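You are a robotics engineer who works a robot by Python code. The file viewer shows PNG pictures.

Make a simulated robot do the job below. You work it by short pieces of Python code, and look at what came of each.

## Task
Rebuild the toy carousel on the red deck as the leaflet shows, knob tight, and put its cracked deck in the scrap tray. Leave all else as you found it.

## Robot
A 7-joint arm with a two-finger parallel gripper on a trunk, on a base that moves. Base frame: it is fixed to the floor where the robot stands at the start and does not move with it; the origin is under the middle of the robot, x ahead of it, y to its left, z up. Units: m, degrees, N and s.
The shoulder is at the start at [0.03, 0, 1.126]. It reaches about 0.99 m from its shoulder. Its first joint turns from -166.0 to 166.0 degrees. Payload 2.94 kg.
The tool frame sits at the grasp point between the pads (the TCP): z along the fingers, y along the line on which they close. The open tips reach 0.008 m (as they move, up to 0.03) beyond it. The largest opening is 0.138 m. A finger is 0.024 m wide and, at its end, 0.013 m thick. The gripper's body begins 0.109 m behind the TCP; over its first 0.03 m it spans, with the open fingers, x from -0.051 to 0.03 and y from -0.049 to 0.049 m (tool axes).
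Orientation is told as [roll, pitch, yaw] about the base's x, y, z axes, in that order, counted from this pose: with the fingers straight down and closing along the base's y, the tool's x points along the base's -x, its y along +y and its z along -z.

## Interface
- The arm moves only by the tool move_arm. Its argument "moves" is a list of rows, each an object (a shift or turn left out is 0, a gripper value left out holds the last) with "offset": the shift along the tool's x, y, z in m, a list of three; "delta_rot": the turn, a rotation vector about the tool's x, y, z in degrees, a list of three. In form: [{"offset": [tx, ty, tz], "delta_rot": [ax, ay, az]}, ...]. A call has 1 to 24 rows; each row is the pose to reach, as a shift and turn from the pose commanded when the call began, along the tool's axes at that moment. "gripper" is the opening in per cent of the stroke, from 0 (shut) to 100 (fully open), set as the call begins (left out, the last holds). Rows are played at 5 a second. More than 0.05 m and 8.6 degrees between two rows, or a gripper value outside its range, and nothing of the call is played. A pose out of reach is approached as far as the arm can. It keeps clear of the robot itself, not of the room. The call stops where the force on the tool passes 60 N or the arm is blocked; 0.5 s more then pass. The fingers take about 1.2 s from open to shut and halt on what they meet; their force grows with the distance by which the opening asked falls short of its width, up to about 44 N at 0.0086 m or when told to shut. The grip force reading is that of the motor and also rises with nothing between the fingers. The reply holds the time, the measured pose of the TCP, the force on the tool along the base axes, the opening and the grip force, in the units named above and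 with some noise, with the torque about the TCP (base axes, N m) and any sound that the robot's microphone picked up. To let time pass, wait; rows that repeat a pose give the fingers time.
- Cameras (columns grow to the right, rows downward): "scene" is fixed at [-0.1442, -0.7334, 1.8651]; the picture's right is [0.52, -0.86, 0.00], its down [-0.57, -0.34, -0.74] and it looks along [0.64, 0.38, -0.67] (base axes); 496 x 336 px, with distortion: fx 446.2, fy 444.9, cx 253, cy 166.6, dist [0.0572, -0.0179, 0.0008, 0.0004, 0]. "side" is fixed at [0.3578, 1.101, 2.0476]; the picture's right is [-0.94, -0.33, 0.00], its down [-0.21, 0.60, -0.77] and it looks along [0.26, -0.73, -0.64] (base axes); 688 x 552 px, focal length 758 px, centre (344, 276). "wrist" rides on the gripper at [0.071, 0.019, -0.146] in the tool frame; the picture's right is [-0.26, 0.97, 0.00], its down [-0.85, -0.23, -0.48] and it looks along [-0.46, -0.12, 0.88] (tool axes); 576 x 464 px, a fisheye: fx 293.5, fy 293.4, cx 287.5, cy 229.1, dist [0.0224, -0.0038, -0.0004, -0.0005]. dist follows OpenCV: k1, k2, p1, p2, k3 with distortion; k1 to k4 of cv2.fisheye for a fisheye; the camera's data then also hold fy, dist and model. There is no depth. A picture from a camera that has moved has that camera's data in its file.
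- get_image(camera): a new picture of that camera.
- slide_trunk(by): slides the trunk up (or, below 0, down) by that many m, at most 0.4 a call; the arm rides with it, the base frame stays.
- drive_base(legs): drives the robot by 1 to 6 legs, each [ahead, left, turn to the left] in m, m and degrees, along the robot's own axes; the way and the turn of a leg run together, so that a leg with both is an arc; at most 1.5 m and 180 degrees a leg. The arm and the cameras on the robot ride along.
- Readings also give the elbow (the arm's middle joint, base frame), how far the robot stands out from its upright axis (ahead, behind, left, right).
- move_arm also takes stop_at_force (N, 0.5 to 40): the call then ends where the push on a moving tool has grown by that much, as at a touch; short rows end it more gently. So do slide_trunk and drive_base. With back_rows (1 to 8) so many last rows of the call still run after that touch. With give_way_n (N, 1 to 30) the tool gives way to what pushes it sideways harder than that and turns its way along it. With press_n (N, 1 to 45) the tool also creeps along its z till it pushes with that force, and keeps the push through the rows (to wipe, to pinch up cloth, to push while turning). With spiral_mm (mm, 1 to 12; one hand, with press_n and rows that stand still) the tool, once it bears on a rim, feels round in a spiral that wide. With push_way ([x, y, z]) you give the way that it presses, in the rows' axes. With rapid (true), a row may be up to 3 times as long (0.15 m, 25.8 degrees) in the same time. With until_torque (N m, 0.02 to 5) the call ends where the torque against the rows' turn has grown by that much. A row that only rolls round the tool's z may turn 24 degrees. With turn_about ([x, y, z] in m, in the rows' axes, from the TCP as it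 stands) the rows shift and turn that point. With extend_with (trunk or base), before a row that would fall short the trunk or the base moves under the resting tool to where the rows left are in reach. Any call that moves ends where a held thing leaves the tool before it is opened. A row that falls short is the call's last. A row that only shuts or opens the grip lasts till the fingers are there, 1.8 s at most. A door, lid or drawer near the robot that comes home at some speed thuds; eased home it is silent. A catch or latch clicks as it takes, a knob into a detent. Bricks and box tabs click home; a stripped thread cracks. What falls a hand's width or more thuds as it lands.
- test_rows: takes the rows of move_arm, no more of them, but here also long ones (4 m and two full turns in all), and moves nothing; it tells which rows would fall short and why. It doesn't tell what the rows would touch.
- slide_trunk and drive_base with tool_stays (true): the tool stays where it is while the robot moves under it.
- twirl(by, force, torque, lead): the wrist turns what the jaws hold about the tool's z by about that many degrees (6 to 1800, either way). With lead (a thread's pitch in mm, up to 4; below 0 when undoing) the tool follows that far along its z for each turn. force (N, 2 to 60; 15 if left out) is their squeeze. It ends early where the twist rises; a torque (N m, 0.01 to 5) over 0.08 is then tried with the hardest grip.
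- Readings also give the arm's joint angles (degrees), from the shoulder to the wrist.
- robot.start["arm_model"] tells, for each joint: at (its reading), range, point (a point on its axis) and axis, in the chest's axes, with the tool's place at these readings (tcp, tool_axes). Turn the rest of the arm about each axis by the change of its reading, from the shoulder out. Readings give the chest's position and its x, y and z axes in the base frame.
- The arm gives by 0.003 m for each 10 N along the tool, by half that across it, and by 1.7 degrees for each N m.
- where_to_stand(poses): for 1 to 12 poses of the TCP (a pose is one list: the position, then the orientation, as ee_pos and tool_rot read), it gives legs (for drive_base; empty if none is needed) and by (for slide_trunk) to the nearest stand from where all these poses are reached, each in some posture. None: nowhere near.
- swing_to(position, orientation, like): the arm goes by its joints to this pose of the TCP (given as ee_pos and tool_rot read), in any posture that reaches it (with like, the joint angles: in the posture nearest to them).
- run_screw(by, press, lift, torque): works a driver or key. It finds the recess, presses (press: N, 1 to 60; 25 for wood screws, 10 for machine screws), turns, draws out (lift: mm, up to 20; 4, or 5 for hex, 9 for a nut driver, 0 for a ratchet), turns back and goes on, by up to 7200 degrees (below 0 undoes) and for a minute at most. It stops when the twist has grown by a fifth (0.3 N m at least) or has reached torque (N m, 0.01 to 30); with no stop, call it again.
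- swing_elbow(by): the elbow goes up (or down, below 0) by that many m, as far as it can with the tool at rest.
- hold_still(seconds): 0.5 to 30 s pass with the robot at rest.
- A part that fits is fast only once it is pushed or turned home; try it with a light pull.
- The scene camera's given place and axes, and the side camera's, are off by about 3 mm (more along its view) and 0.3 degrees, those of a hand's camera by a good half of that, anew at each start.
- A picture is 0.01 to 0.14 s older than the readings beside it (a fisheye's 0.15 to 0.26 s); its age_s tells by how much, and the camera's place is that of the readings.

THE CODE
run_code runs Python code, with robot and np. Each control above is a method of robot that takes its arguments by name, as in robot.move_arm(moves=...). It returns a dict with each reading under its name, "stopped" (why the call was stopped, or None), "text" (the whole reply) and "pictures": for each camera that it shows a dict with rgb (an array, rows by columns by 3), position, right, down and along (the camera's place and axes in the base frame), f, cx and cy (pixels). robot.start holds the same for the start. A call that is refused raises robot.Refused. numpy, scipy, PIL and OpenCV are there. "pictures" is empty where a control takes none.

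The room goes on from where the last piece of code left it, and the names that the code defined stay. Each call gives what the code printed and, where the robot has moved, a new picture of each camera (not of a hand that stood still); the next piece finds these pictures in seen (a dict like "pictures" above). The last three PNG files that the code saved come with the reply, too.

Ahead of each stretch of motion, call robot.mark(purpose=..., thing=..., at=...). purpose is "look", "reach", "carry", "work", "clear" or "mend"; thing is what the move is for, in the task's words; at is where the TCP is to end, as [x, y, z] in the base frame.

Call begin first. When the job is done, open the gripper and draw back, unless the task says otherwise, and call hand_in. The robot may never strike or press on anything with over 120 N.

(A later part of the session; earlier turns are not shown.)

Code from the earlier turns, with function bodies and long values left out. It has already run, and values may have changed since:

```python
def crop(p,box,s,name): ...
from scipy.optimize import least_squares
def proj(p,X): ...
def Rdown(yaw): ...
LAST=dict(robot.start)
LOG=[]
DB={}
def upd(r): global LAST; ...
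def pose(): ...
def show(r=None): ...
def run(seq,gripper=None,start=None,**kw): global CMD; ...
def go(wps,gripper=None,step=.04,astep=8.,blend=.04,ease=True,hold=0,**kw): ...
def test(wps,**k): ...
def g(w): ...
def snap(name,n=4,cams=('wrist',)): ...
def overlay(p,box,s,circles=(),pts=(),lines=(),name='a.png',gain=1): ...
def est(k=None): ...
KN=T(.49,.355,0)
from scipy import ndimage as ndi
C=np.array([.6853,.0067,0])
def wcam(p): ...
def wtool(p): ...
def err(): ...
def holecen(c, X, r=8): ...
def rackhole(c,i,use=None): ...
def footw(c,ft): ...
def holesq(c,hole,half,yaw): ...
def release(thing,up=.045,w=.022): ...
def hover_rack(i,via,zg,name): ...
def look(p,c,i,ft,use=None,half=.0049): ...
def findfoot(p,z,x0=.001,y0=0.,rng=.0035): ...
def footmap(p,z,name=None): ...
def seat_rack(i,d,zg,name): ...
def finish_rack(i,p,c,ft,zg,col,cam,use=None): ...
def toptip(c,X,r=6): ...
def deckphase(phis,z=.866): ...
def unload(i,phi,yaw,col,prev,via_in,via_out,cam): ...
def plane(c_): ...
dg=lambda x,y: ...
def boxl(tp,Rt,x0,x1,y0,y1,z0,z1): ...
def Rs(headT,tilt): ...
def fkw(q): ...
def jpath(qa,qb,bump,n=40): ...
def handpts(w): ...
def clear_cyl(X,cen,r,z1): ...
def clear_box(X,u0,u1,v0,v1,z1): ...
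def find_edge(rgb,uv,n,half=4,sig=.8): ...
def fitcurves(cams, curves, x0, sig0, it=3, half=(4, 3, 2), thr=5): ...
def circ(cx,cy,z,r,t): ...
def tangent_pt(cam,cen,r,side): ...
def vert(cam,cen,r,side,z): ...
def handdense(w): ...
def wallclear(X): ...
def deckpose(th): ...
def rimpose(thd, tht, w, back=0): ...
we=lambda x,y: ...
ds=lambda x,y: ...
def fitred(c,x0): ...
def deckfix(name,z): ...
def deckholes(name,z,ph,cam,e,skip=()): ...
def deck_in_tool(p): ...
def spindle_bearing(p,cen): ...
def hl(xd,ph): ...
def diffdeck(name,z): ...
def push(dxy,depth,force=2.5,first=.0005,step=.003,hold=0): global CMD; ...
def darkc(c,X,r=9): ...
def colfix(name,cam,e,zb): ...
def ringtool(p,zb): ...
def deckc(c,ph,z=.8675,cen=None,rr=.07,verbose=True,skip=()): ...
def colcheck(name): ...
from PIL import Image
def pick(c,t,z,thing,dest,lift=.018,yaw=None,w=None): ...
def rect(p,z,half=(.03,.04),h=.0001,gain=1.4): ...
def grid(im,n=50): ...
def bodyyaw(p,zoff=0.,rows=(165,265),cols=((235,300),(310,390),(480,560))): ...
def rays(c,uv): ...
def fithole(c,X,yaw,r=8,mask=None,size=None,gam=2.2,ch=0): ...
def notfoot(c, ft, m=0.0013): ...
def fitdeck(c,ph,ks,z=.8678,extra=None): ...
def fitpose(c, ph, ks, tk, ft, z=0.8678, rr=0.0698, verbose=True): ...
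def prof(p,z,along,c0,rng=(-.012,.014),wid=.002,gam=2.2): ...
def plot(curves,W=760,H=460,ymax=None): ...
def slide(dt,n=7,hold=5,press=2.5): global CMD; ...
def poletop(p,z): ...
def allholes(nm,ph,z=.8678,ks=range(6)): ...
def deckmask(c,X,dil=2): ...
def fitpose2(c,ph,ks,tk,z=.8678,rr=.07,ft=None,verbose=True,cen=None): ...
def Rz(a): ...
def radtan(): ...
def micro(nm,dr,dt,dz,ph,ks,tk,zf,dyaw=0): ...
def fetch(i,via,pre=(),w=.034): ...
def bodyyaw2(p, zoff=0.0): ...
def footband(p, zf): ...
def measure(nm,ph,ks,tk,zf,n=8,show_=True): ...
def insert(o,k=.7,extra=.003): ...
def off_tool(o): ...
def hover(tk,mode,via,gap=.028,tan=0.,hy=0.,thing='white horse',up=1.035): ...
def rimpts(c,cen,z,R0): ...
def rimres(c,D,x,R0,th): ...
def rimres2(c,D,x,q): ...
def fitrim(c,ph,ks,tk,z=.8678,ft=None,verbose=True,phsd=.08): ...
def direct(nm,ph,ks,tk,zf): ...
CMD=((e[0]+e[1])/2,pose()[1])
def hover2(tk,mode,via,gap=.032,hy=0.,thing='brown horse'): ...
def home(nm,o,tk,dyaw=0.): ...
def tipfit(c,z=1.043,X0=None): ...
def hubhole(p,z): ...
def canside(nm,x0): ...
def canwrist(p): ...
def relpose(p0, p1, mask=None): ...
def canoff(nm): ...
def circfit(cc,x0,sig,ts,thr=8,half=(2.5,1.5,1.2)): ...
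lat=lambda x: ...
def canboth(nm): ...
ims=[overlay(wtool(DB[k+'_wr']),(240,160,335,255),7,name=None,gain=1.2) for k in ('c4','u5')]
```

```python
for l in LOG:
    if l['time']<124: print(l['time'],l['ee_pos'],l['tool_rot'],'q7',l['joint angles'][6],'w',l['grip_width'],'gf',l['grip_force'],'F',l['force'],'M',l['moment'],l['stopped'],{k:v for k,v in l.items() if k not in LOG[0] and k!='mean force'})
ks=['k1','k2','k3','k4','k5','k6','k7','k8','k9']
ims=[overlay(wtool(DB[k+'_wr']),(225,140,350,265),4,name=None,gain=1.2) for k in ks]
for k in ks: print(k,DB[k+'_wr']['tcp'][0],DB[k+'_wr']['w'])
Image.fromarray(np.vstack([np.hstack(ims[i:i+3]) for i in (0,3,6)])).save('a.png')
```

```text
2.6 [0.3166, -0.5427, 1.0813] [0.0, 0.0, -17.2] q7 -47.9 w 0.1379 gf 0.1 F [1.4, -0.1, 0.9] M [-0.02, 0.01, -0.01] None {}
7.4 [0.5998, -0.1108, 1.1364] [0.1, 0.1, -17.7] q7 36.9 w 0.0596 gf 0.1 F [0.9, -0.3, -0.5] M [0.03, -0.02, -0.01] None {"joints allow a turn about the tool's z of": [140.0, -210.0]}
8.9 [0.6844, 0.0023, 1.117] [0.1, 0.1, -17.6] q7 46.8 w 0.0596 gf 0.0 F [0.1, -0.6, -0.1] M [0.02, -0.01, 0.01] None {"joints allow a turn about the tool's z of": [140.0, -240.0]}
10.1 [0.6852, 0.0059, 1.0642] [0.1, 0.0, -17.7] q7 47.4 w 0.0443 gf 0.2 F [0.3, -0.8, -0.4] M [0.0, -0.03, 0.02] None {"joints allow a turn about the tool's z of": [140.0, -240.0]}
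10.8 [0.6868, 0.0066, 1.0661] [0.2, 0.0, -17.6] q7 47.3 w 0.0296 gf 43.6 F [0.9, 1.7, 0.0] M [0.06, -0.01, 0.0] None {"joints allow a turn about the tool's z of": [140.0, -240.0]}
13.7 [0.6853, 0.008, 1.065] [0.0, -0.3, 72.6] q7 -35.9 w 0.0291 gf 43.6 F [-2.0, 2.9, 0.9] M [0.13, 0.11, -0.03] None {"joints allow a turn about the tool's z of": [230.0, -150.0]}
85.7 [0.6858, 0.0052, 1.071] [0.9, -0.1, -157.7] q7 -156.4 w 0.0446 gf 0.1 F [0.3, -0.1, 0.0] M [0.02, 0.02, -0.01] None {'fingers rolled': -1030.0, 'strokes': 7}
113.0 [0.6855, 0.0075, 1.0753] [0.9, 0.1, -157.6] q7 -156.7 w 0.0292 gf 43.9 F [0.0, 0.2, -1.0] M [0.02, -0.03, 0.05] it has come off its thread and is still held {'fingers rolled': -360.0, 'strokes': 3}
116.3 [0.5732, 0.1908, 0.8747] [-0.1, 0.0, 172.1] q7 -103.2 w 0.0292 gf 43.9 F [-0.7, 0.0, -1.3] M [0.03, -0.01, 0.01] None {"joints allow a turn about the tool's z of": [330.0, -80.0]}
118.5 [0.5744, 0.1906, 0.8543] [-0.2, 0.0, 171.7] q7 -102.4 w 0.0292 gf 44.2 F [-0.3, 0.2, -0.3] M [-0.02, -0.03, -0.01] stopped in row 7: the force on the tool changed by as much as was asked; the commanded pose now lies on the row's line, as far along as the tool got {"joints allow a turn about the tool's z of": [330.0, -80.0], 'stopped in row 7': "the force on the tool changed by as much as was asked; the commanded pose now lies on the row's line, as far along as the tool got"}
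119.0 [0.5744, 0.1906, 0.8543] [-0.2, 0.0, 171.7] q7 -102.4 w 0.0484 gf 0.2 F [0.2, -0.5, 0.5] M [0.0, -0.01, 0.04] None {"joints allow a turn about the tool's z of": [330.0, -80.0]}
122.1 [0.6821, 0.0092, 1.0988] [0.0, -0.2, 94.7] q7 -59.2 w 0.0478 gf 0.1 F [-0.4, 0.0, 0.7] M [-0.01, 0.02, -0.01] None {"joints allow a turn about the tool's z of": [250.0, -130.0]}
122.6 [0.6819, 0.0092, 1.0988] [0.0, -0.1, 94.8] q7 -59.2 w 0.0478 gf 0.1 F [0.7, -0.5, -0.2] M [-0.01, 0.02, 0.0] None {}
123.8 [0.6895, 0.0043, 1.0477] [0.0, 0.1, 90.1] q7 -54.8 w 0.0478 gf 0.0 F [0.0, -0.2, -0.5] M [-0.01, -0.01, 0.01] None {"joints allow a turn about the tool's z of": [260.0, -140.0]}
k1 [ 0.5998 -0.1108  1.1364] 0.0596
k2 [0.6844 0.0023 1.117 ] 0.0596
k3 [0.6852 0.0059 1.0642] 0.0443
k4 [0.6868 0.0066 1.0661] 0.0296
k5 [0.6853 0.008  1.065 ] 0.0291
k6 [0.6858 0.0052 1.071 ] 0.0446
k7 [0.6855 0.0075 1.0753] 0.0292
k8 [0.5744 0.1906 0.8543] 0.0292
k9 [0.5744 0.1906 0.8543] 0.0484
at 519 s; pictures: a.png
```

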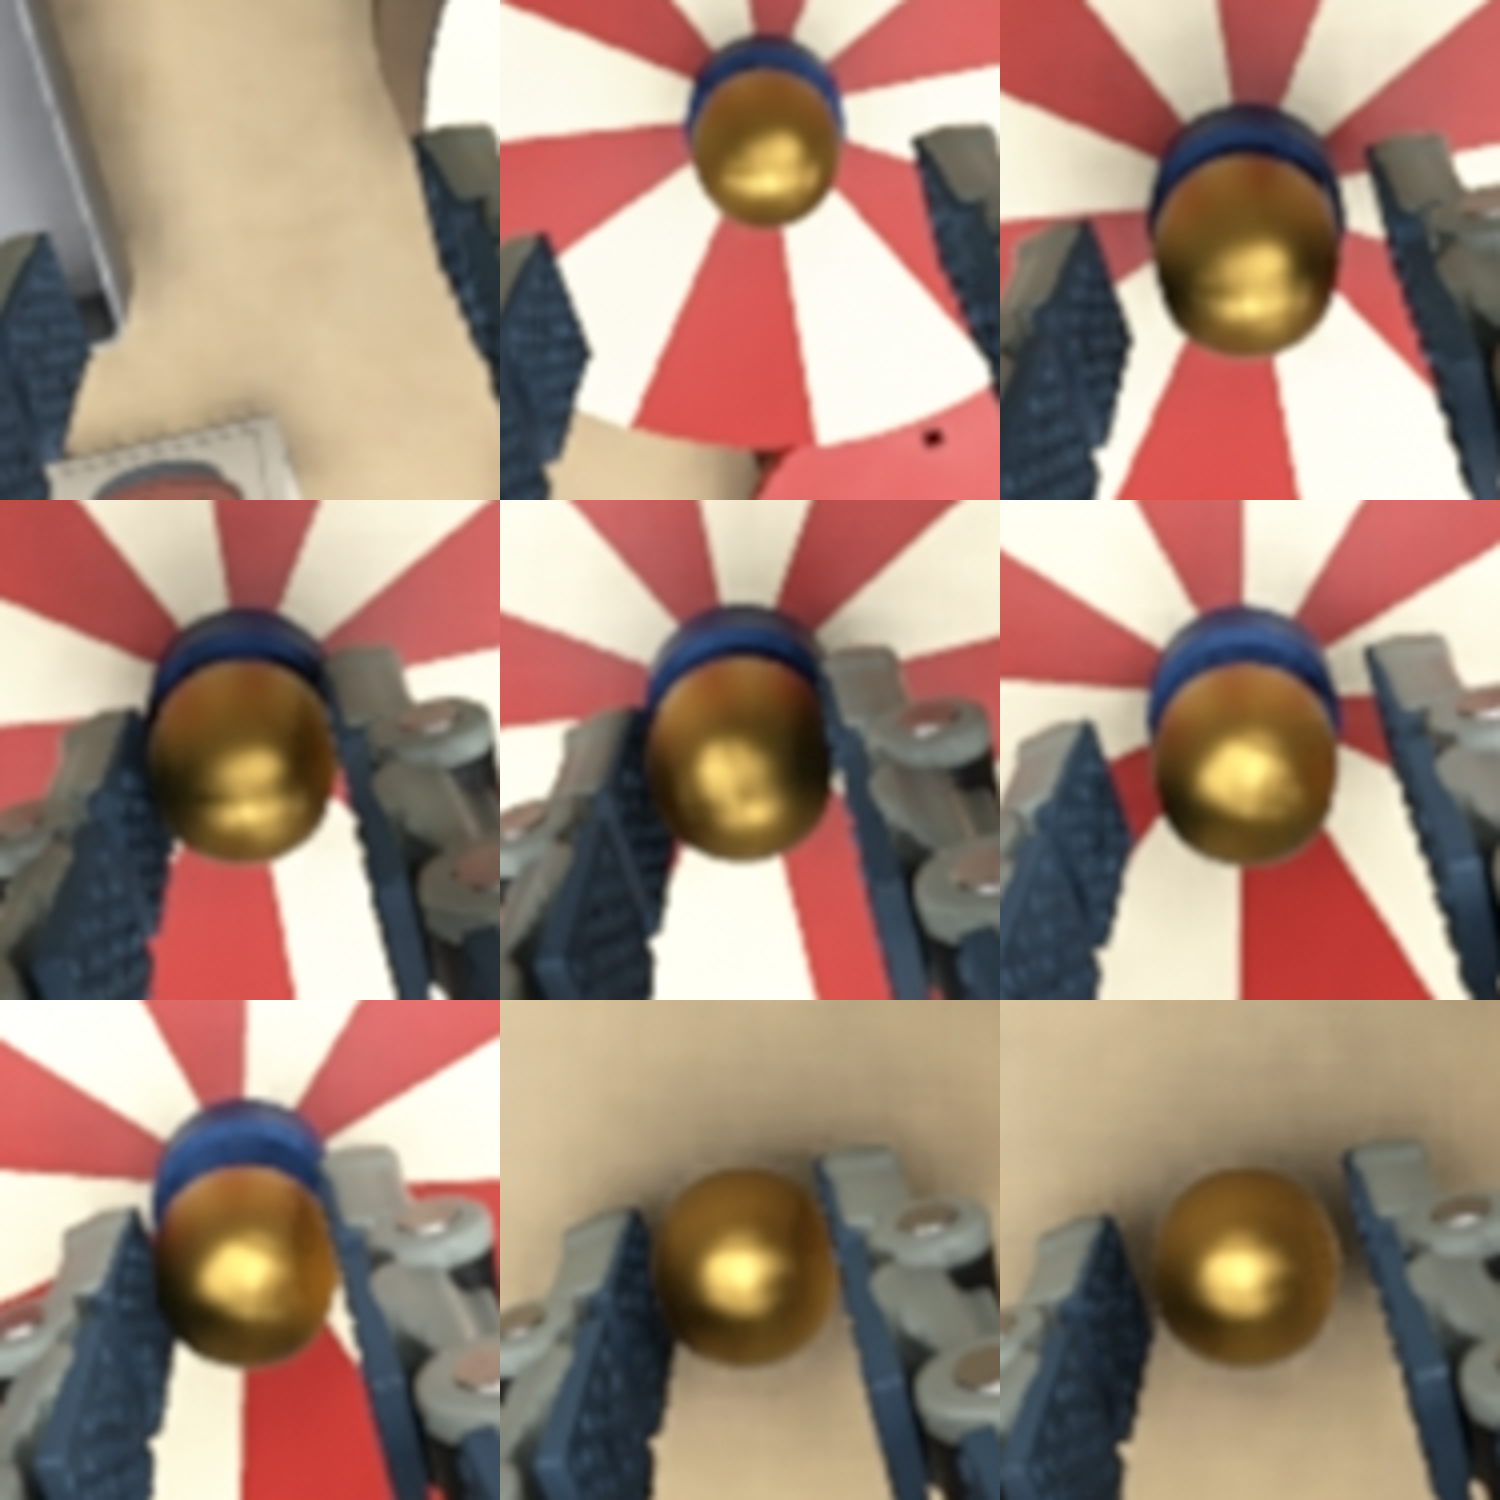

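```python
a=release('canopy',up=.04,w=.048)
p=snap('u6',8)
go([(a,None)],step=.02,ease=False)
robot.mark(purpose='reach',thing='knob',at=[KN[0],KN[1],.8543])
wps=[(C+[-.02,.033,1.095],Rdown(0)),(KN+[.012,-.02,1.06],Rdown(50)),(KN+[0,0,.97],Rdown(76)),(KN+[0,0,.905],Rdown(80))]
test(wps+[(KN+[0,0,.854],None)])
go(wps,blend=.035,hold=1); err()
p=snap('n0',8); c=wcam(p)
def knobmask(p):
    im=p['rgb'].astype(float); return im
def knobfit(p,z0,x0=(0,0),zsd=.0005,fit_r=False):
    # lower rim of the knob on the camera's side, and its two upright sides; z0: tool z of its bottom
    w=wtool(p); o=np.array(w['position'])
    a0=np.degrees(np.arctan2(o[1]-x0[1],o[0]-x0[0]))
    cur=[('c',lambda x,t:circ(x[0],x[1],x[2],x[3],np.degrees(t)),np.radians(a0+np.arange(-66,67,4.)))]
    x,sd,M,rms=fitcurves({'c':w},cur,[x0[0],x0[1],z0,.015],np.array([.004,.004,zsd,.0005 if fit_r else .00005]),it=4,half=(5,3,2,2),thr=3)
    return x,sd,rms
for k,z0 in (('k4',.0355),('k7',.0363),('k8',.0363),('k9',.0363)):
    x,sd,rms=knobfit(DB[k+'_wr'],z0); print(k,(x*1000).round(2),(sd*1000).round(2),round(rms,2))
zb=c['tp'][2]-.818; q0=c['Rt'].T@(KN+[0,0,.818]-c['tp']); xk,sd,rms=knobfit(p,zb,q0[:2]); print((xk*1000).round(2),round(rms,2),footw(c,xk[:3]))
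x9=knobfit(DB['k9_wr'],.0363)[0]
Image.fromarray(np.hstack([overlay(wtool(p),(240,130,335,225),7,[(xk[0],xk[1],xk[2],xk[3],36)],name=None),overlay(wtool(DB['k9_wr']),(240,160,335,255),7,[(x9[0],x9[1],x9[2],x9[3],36)],name=None)])).save('a.png')
```

```text
t 521.0 pos [0.6868, 0.0054, 1.0863] rot [0.1, -0.1, -9.7] F [0.5, -0.1, 1.0] M [-0.01, 0.04, -0.03] w 0.0479 gf 0.0 q [-34.4, 33.0, 15.2, 71.9, -8.5, 76.0, 41.3] stop None
    ['stops so far: 1']
every row is in reach
t 524.2 pos [0.5734, 0.1882, 0.9042] rot [0.2, -0.1, 80.2] F [0.1, -0.3, -0.2] M [0.04, -0.04, 0.01] w 0.0479 gf 0.1 q [-46.4, 50.0, 30.4, 79.0, -26.8, 58.3, -15.8] stop None
    ['stops so far: 1']
  err mm [-0.7 -3.1 -1. ] rot [0.13 0.18 0.2 ]
k4 [-1.31 -1.19 35.3  15.02] [0.19 0.08 0.54 0.06] 0.39
k7 [-2.62 -1.29 36.4  14.99] [0.18 0.08 0.5  0.05] 0.57
k8 [-0.72  2.43 36.5  14.97] [0.21 0.14 0.55 0.06] 2.21
k9 [-2.95 -1.17 36.26 15.  ] [0.18 0.09 0.49 0.05] 0.77
[-4.35 -1.44 86.02 14.97] 0.53 [0.5752 0.1927 0.8179]
at 524 s; pictures: scene, wrist, side, a.png
```

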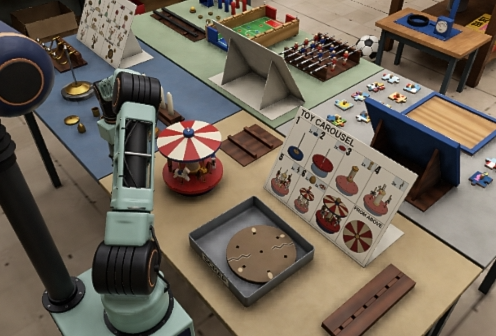

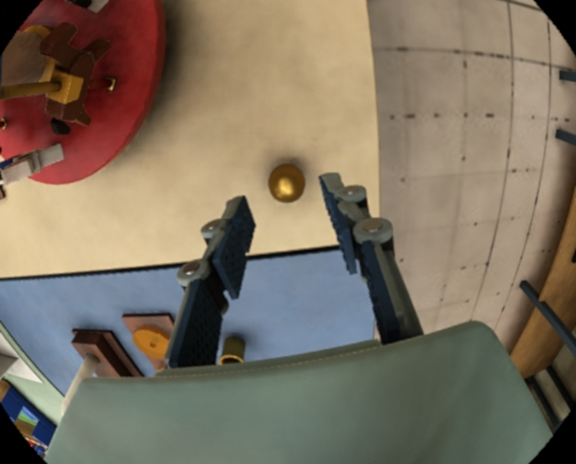

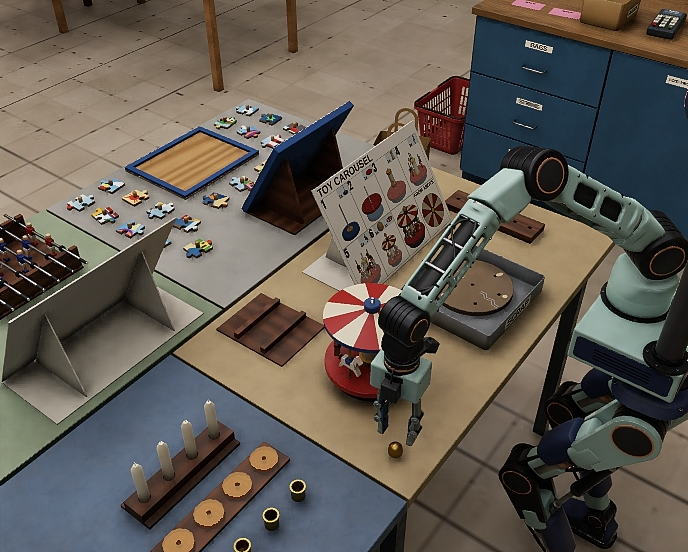

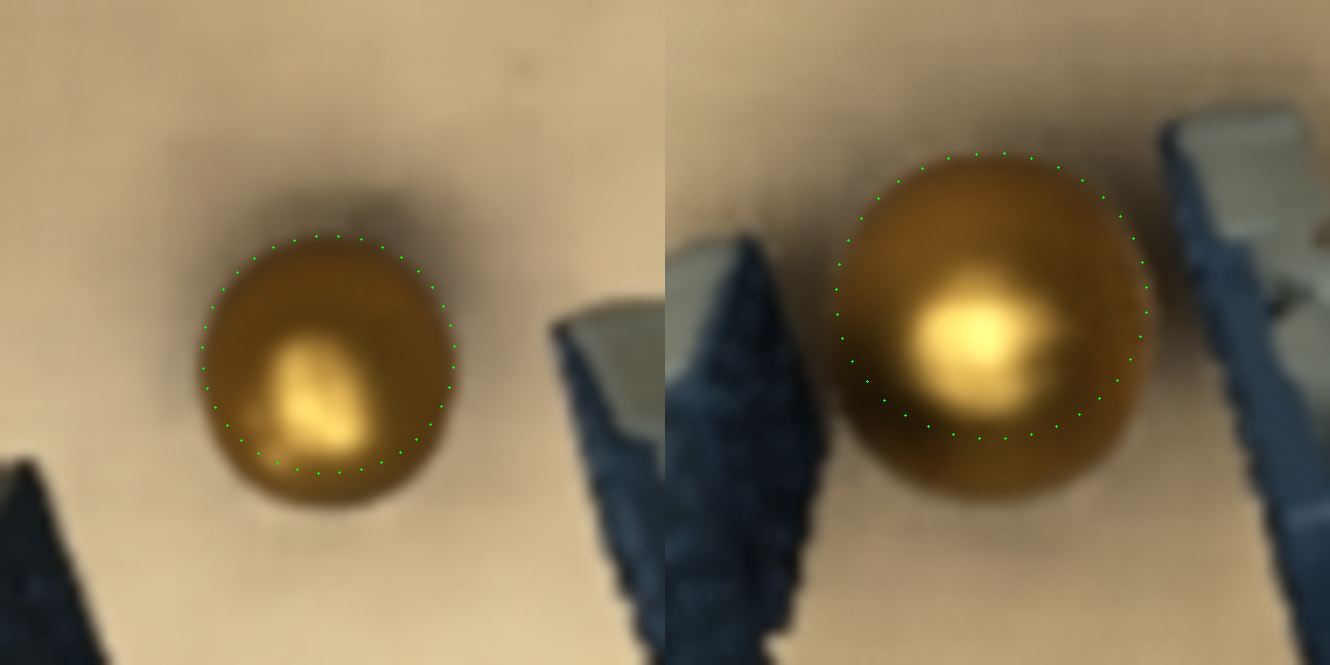

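```python
go([([CMD[0][0]+.0006,CMD[0][1]+.0012,.8552],None)],step=.018,hold=1); err()
p=snap('n1',6); zk=np.mean([e[2] for e in est()]); xk,sd,rms=knobfit(p,zk-.818,(-.0024,-.001)); print((xk*1000).round(2),round(rms,2),zk)
assert abs(xk[0]+.0024)<.002 and abs(xk[1]+.0011)<.003
run([CMD],gripper=g(.012)); show()
p=snap('n2',8); zk=np.mean([e[2] for e in est()]); ZK=zk-.818; xk,sd,rms=knobfit(p,ZK,(-.0024,-.001)); print((xk*1000).round(2),round(rms,2),zk)
ims=[overlay(wtool(DB[k+'_wr']),(240,160,335,255),7,name=None,gain=1.2) for k in ('k8','n2')]; Image.fromarray(np.hstack(ims)).save('a.png')
```

```text
t 525.5 pos [0.5731, 0.1911, 0.8527] rot [0.2, -0.1, 80.1] F [-0.5, -0.3, -0.3] M [-0.05, 0.01, 0.01] w 0.0479 gf 0.0 q [-47.7, 54.5, 28.4, 79.2, -28.5, 53.4, -14.7] stop None
    ['stops so far: 1']
  err mm [-1.1 -1.6 -2. ] rot [0.13 0.18 0.1 ]
[-2.78 -0.9  35.52 14.95] 0.55 0.853159382351067
t 526.5 pos [0.573, 0.1913, 0.8528] rot [0.2, -0.1, 80.1] F [-0.3, 0.4, 0.4] M [0.01, 0.02, 0.03] w 0.0292 gf 43.6 q [-47.7, 54.5, 28.4, 79.2, -28.5, 53.4, -14.6] stop None
    ['mean force: [0.03, 0.05, -0.07]', 'stops so far: 1']
[-2.    1.47 34.94 15.04] 2.12 0.8532093822888727
at 527 s; pictures: scene, wrist, side, a.png
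```

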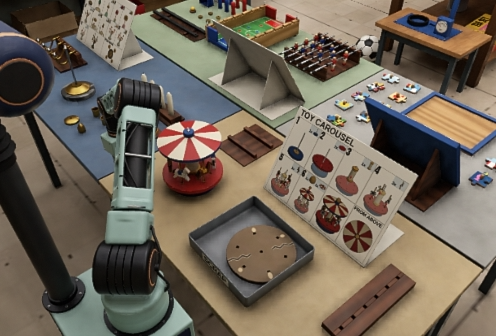

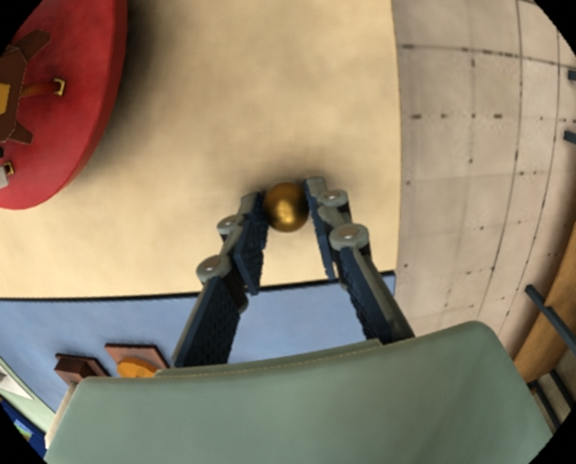

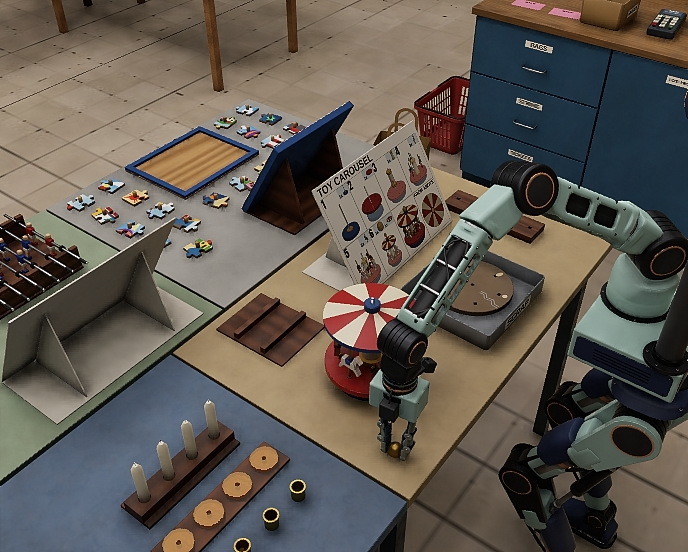

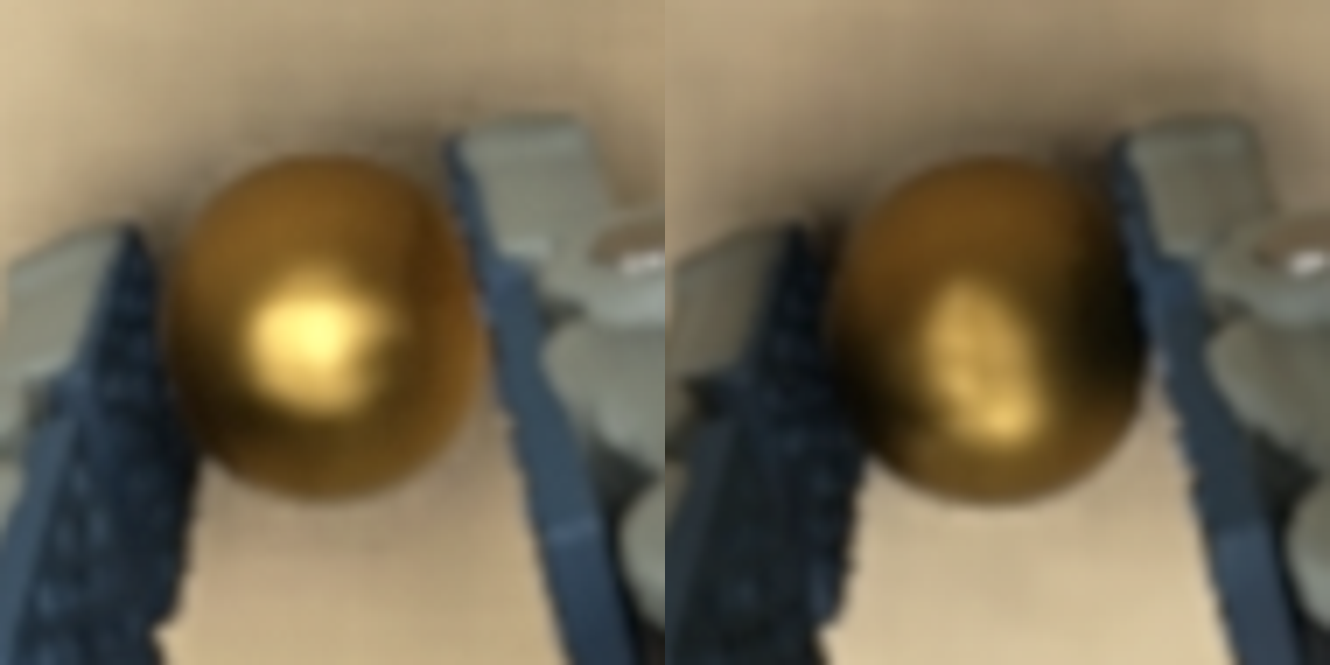

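```python
robot.mark(purpose='carry',thing='knob',at=[C[0],C[1],1.072])
wps=[(CMD[0]*[1,1,0]+[0,0,.97],Rdown(92)),(KN+[.012,-.02,1.07],Rdown(118)),(C+[-.022,.036,1.102],Rdown(158)),(C+[.0003,-.0003,1.102],Rdown(170)),(C+[.0003,-.0003,1.082],Rdown(170))]
test(wps); go(wps,blend=.03,hold=1); err()
p=snap('v0',10,cams=('wrist','side'))
ims=[overlay(wtool(DB[k+'_wr']),(200,120,375,295),4.4,name=None,gain=1.2) for k in ('k7','v0')]; Image.fromarray(np.hstack(ims)).save('a.png')
crop(DB['v0_si'],(345,265,400,325),14,'b.png')
```

```text
every row is in reach
t 530.0 pos [0.6827, 0.0055, 1.0787] rot [0.3, 0.1, 170.2] F [-0.6, 0.2, -2.1] M [-0.03, -0.01, 0.03] w 0.0292 gf 43.5 q [-12.8, 42.3, 55.1, 73.4, -34.3, 81.1, -122.3] stop None
    ['stops so far: 1']
  err mm [-2.7 -0.6 -3.3] rot [-0.31 -0.05  0.2 ]
at 530 s; pictures: scene, wrist, side, a.png, b.png
```

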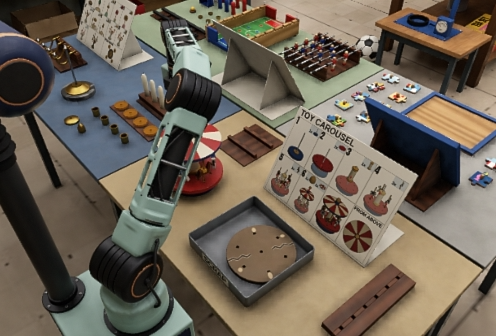

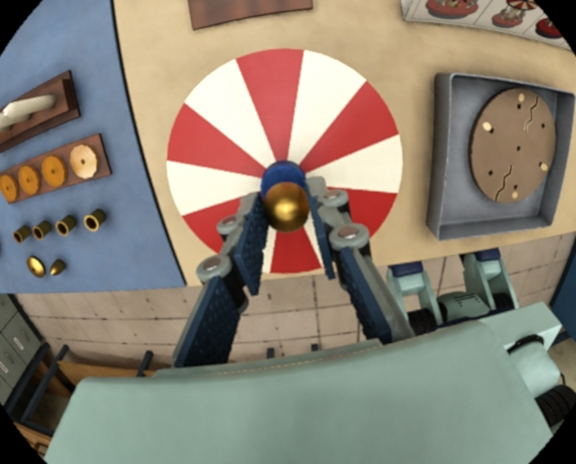

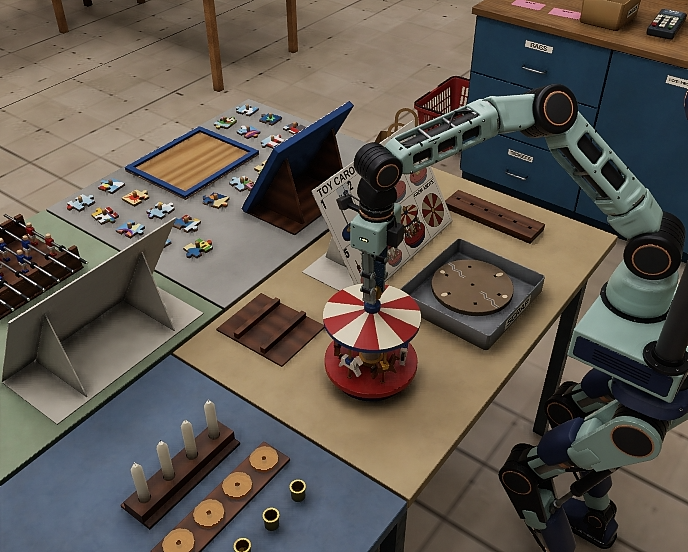

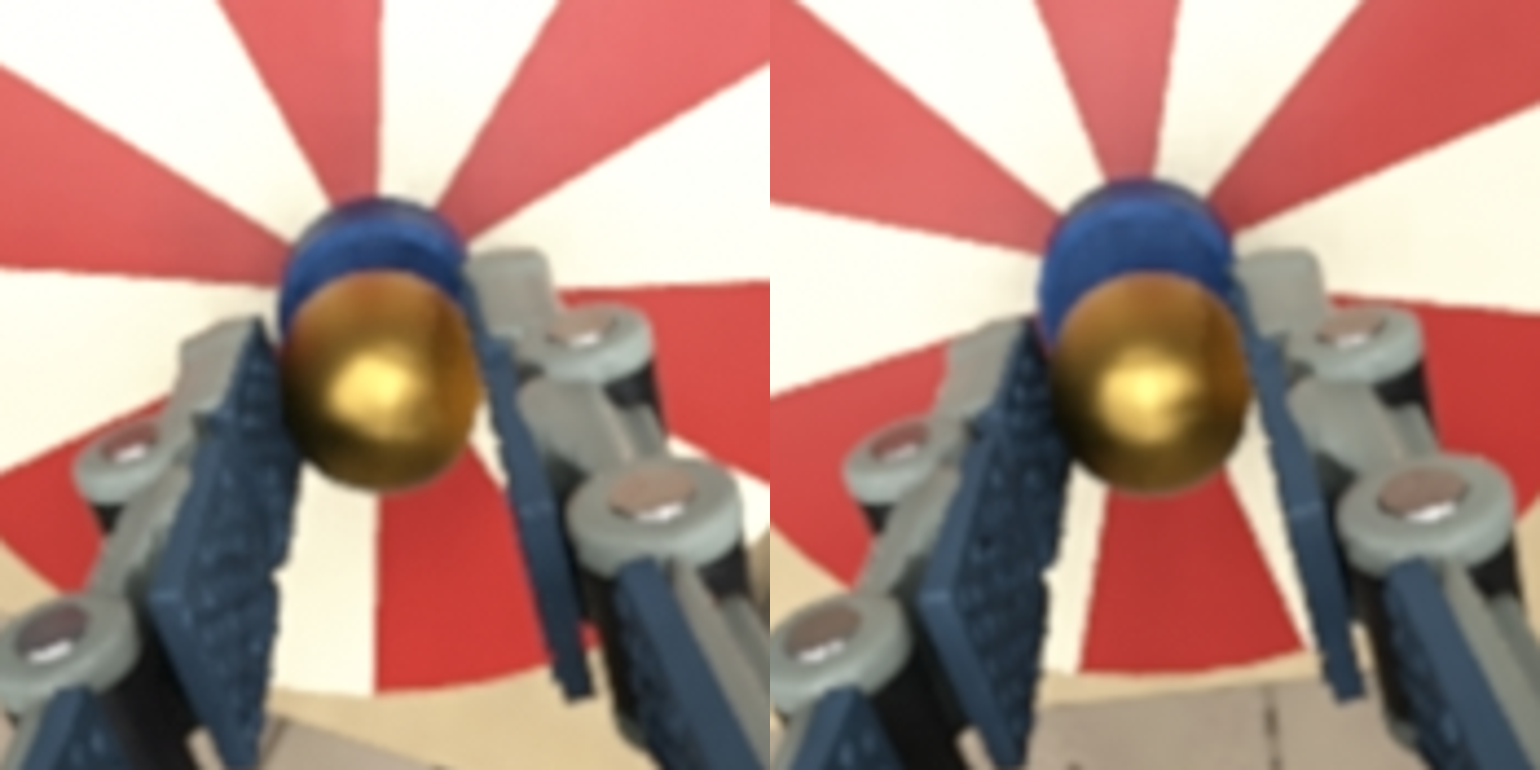

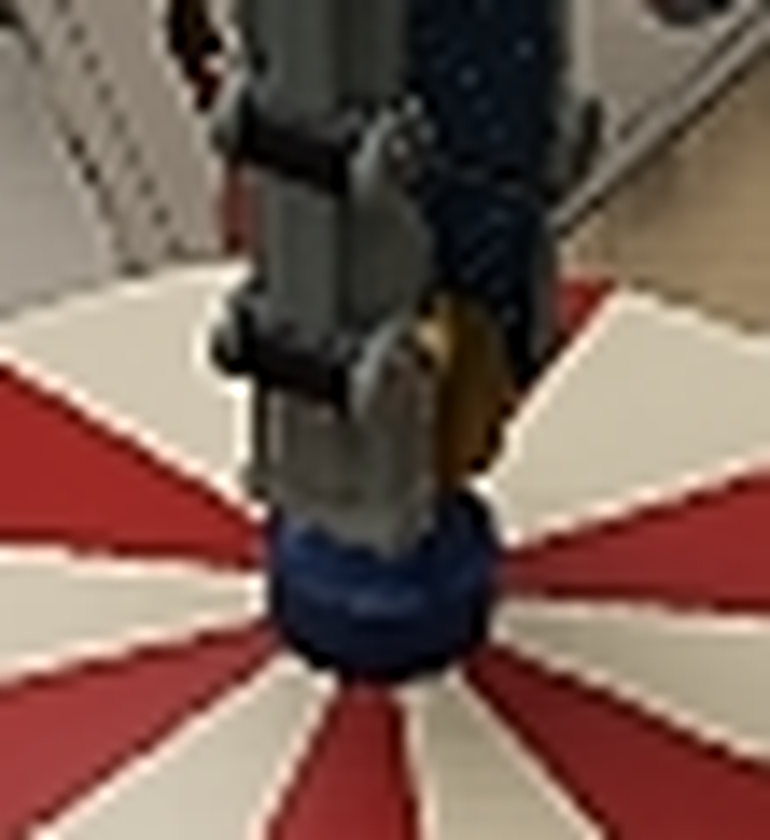

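```python
def stripes(c,zap=1.019):
    im=c['rgb'].astype(float); G_=im[...,1]; R_=im[...,0]
    ok=(R_>150)&((G_<110)|(G_>175)|True); ok=ndi.minimum_filter(R_,5)>140
    P=lambda x,a,r:np.c_[x[0]+r*np.cos(a),x[1]+r*np.sin(a),zap-.25*r+0*a]
    x=np.array([C[0],C[1],0.]); A=np.radians(np.arange(0,360,.25)); L=(G_/255)**2.2
    uv=proj(c,P(x,A,.06)); v=ndi.map_coordinates(G_,[uv[:,1],uv[:,0]],order=1); m=ok[uv[:,1].astype(int).clip(0,463),uv[:,0].astype(int).clip(0,575)]
    x[2]=np.angle((m*np.abs(np.gradient(v))*np.exp(12j*A)).sum())/12
    for it in range(3):
        E=[]
        for k in range(12):
            for r in np.arange(.028,.093,.004):
                da=np.linspace(-1,1,41)*(.006 if it==0 else .003)/r; a=x[2]+k*np.pi/6+da; uv=proj(c,P(x,a,r))
                if uv.min()<2 or not ok[uv[:,1].astype(int),uv[:,0].astype(int)].all(): continue
                v=ndi.map_coordinates(L,[uv[:,1],uv[:,0]],order=1); gd=np.abs(np.gradient(v))
                if abs(v[0]-v[-1])<.3: continue
                w=np.clip(gd-.2*gd.max(),0,None); E.append((k,(uv*w[:,None]).sum(0)/w.sum(),np.sign(v[-1]-v[0])))
        D=rays(c,np.array([e[1] for e in E])); ks=np.array([e[0] for e in E]); sg=np.array([e[2] for e in E]); o=np.array(c['position'])
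        def f(y):
            ap=np.array([y[0],y[1],zap]); a=y[2]+ks*np.pi/6; e=np.c_[np.cos(a),np.sin(a),-.25+0*a]; n=np.cross(ap-o,e); n/=np.linalg.norm(n,axis=1)[:,None]
            return (n*D).sum(1)*293/.15+y[3]*sg
        s=least_squares(f,np.r_[x,0],loss='soft_l1',x_scale=[.001,.001,.01,1]); x=s.x[:3]
    return np.array([x[0],x[1],zap]),np.degrees(x[2])%30,len(E),np.median(np.abs(s.fun))*.15
def knobfit(p,z0,x0=(-.0024,-.001)):
    w=wtool(p); o=np.array(w['position']); a0=np.degrees(np.arctan2(o[1]-x0[1],o[0]-x0[0]))
    cur=[('c',lambda x,t:circ(x[0],x[1],z0,.015,np.degrees(t)),np.radians(a0+np.arange(-56,53,3.)))]
    x,sd,M,rms=fitcurves({'c':w},cur,list(x0),np.array([.004,.004]),it=4,half=(3,2,2,2),thr=3)
    return np.r_[x,z0],rms
for k,z0 in (('k3',1.031),('k4',1.031),('k5',1.0314),('k6',1.0357),('k7',1.039),('v0',None)):
    P_=DB[k+'_wr']; cc=wcam(P_); ap,ph,n,e=stripes(cc); zb=ZK if z0 is None else cc['tp'][2]-z0
    xk,rms=knobfit(P_,zb); d=ap-footw(cc,xk)
    print(k,'axis',ap.round(4),round(ph,1),n,round(e,2),'knob',(xk*1000).round(2),round(rms,2),'axis-knob tool',((cc['Rt'].T@(d*[1,1,0]))*1000).round(2)[:2],'world',(d*1000).round(2)[:2])
for k in ('c2','c3','u6','u5'):
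    cc=wcam(DB[k+'_wr']); ap,ph,n,e=stripes(cc); uv,X,dia=tipfit(cc,1.042); d=X-ap
    print(k,'axis',ap.round(4),round(ph,1),n,round(e,2),'tip-axis tool',((cc['Rt'].T@(d*[1,1,0]))*1000).round(2)[:2],'world',(d*1000).round(2)[:2])
```

```text
k3 axis [0.6845 0.0069 1.019 ] 6.0 135 0.15 knob [-0.03 -0.26 33.66] 0.33 axis-knob tool [1.9  0.43] world [-1.68  0.98]
k4 axis [0.6856 0.0068 1.019 ] 6.0 141 0.15 knob [-1.08 -1.09 34.6 ] 0.38 axis-knob tool [1.83 0.37] world [-1.63  0.9 ]
k5 axis [0.6857 0.0064 1.019 ] 8.9 142 0.13 knob [-0.12 -1.11 33.41] 0.49 axis-knob tool [1.85 0.5 ] world [-1.03 -1.62]
k6 axis [0.6846 0.0062 1.019 ] 6.0 137 0.18 knob [-1.99 -1.05 35.57] 0.3 axis-knob tool [1.53 0.21] world [1.5  0.39]
k7 axis [0.6853 0.0075 1.019 ] 6.0 138 0.17 knob [-2.57 -1.28 36.29] 0.35 axis-knob tool [2.46 0.85] world [2.59 0.15]
v0 axis [0.6855 0.0066 1.019 ] 26.3 145 0.17 knob [-2.52 -1.19 35.21] 0.26 axis-knob tool [ 5.23 -0.25] world [ 5.19 -0.64]
c2 axis [0.6855 0.0065 1.019 ] 6.0 165 0.12 tip-axis tool [0.24 0.12] world [-0.1  -0.25]
c3 axis [0.6863 0.0065 1.019 ] 5.9 139 0.15 tip-axis tool [0.73 0.23] world [-0.23 -0.74]
u6 axis [0.6863 0.0053 1.019 ] 26.4 142 0.16 tip-axis tool [0.96 0.27] world [-0.9   0.43]
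u5 axis [0.6863 0.0052 1.019 ] 26.4 147 0.17 tip-axis tool [1.01 0.3 ] world [-0.95  0.46]
at 530 s; pictures: none, as the robot has not moved
```

```python
XK=np.array([-.00252,-.00119,ZK])
def knoboff(nm):
    p=snap(nm,8); cc=wcam(p); ap,ph,n,e=stripes(cc); xk,rms=knobfit(p,ZK)
    d=(ap+[-.0002,0,0]-footw(cc,xk+[.0018,.0004,0]))*[1,1,0]
    print('  knob',(xk*1000).round(2),'to go world',(d*1000).round(2)[:2],'stripe phase',round(ph,1),'bottom z',round(cc['tp'][2]-ZK,4),'axis',ap.round(4)); return d
go([(CMD[0]+[.0024,.0001,0],None)],ease=False,hold=2); err()
d=knoboff('v1')
```

```text
t 530.7 pos [0.6867, 0.0067, 1.0793] rot [0.3, 0.1, 170.2] F [0.0, 0.3, -1.3] M [0.04, 0.0, 0.02] w 0.0292 gf 43.8 q [-13.2, 42.7, 54.9, 72.3, -34.5, 81.6, -122.5] stop None
    ['mean force: [0.1, 0.15, -1.09]', 'stops so far: 1']
  err mm [-1.2 -0.  -2.2] rot [-0.31 -0.05  0.2 ]
  knob [-2.53 -1.14 35.21] to go world [-0.2 -0.6] stripe phase 26.4 bottom z 1.0434 axis [0.6862 0.0063 1.019 ]
at 531 s; pictures: scene, wrist, side
```

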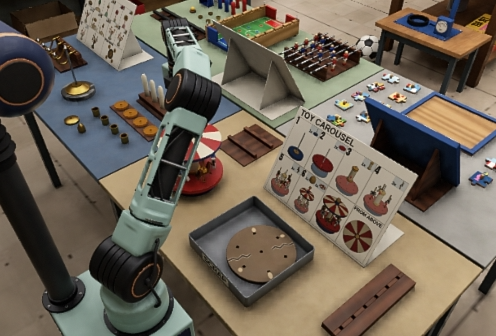

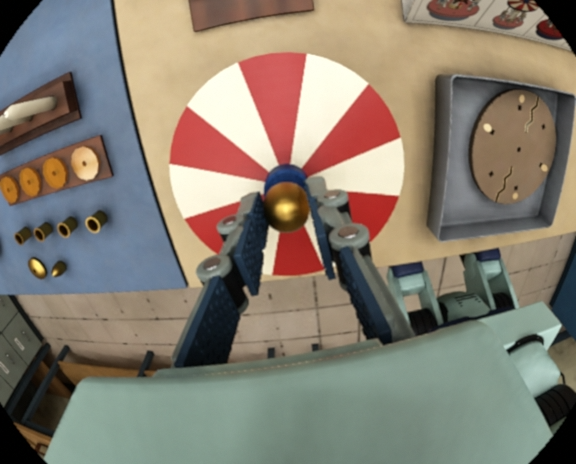

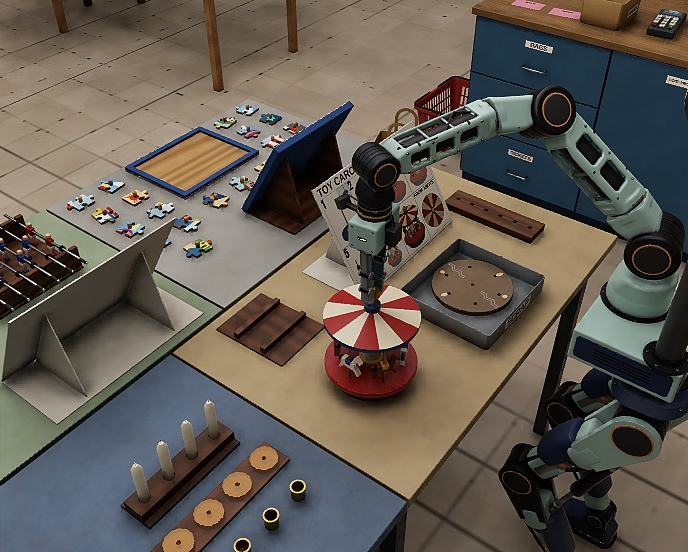

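```python
r=push((-.0001,-.0004),.010,force=3,first=.0006,step=.0016); err()
d=knoboff('v2')
ims=[overlay(wtool(DB[k+'_wr']),(240,150,335,245),7,name=None,gain=1.2) for k in ('k6','v2')]; Image.fromarray(np.hstack(ims)).save('a.png')
```

```text
push: went 0.0059 stopped True pos [0.6859, 0.0069, 1.0746] F [-0.9, 0.4, 0.1] M [-0.02, -0.01, 0.0] w 0.0292 t 532.3 []
  err mm [-1.5  0.3 -1.1] rot [0.13 0.18 0.2 ]
  knob [-2.53 -1.16 35.21] to go world [-0.75  0.  ] stripe phase 26.4 bottom z 1.0397 axis [0.6846 0.0074 1.019 ]
at 532 s; pictures: scene, wrist, side, a.png
```

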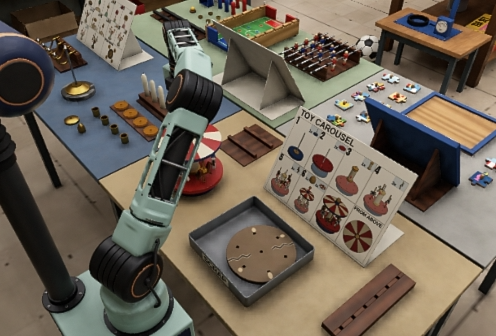

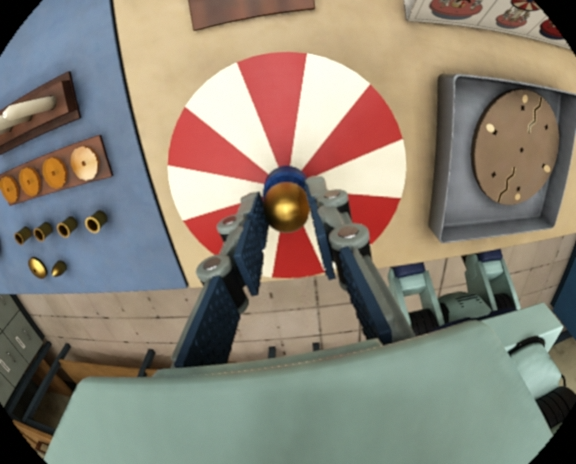

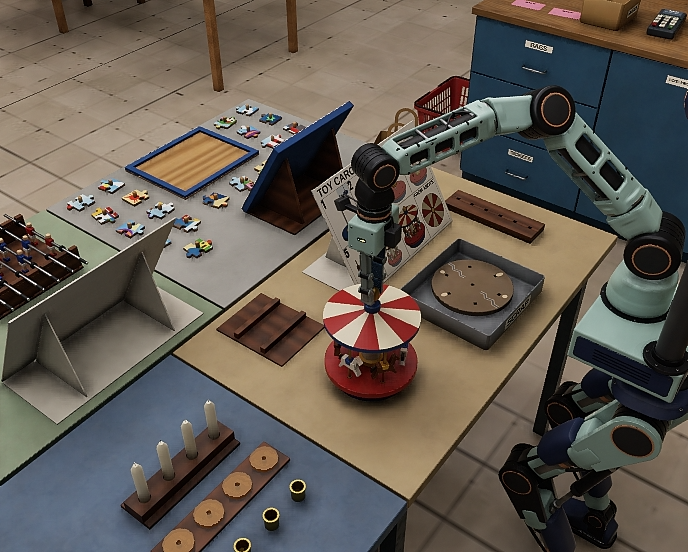

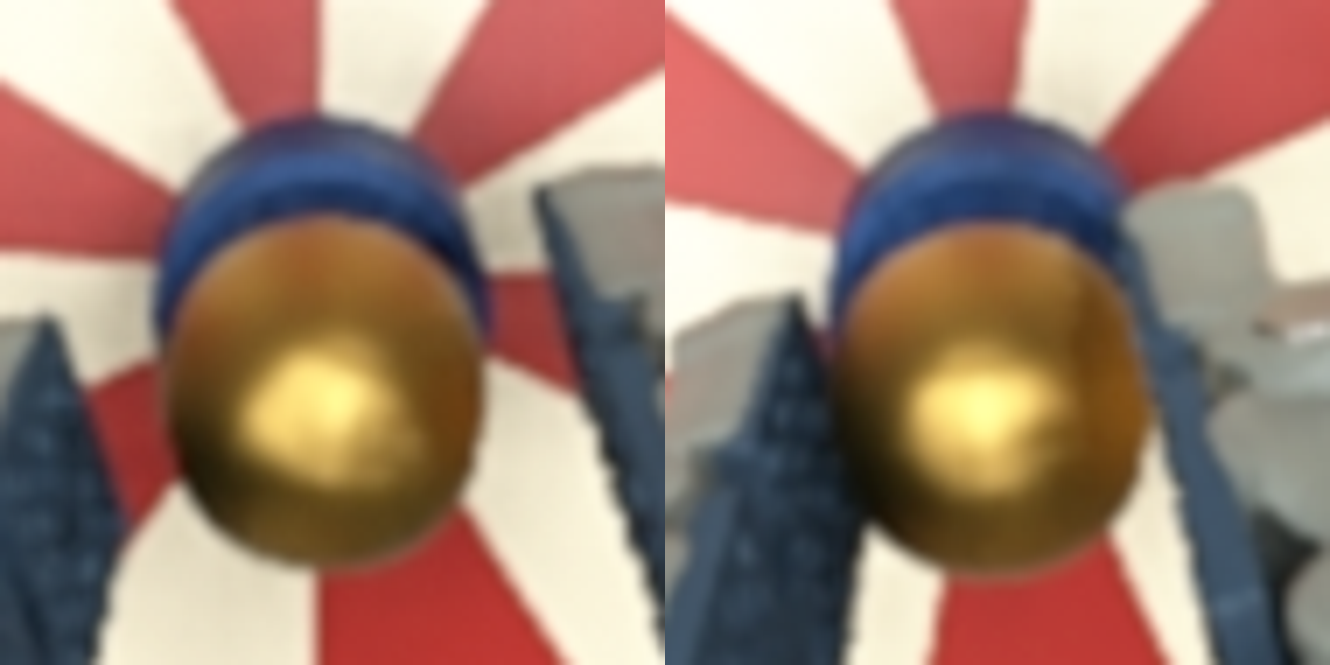

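```python
robot.mark(purpose='work',thing='knob',at=[CMD[0][0],CMD[0][1],1.066])
angs=[8,22]+list(range(42,263,20))+[270]
rows=[{'offset':[0,0,0],'delta_rot':[0,0,float(a)]} for a in angs]
print(robot.test_rows(moves=rows)['text'])
z0=np.mean([e[2] for e in est()]); R0=CMD[1]; p0=CMD[0].copy(); ta=np.array([-.0009,-.0008,.033])
r=upd(robot.move_arm(moves=rows+[rows[-1]],press_n=4,turn_about=[float(v) for v in ta],until_torque=.25)); print(r['text'])
e=est(); CMD=((e[0]+e[1])/2,pose()[1]); print('sank',z0-CMD[0][2])
d=knoboff('v3')
ims=[overlay(wtool(DB[k+'_wr']),(240,150,335,245),7,name=None,gain=1.2) for k in ('v2','v3')]; Image.fromarray(np.hstack(ims)).save('a.png')
```

```text
every row is in reach
time: 535.7
ee_pos: [0.6851, 0.0078, 1.0709]
tool_rot: [0.0, 0.2, -100.0]
force: [-5.9, -0.9, 4.2]
moment: [-0.01, -0.02, 0.03]
grip_width: 0.0292
grip_force: 44.2
joint angles: [-45.4, 33.0, -2.4, 73.4, 1.6, 73.6, 125.3]
elbow: [0.3746, -0.1407, 1.4077]
joints allow a turn about the tool's z of: [50.0, -330.0]
trunk travel left (down, up): [-0.345, 0.109]
robot x, y, heading: [0.1506, -0.234, -17.6]
stands out: [0.491, 0.283, 0.493, 0.283]
chest position: [0.1459, -0.2363, 1.1238]
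chest axes: [[0.9529, -0.3033, 0.0009], [0.3033, 0.9529, 0.0005], [-0.001, -0.0002, 1.0]]
stops so far: 1
sank 0.004617690133437158
  knob [-2.59 -1.16 35.21] to go world [0.18 0.58] stripe phase 16.9 bottom z 1.0353 axis [0.6864 0.0071 1.019 ]
at 536 s; pictures: scene, wrist, side, a.png
```

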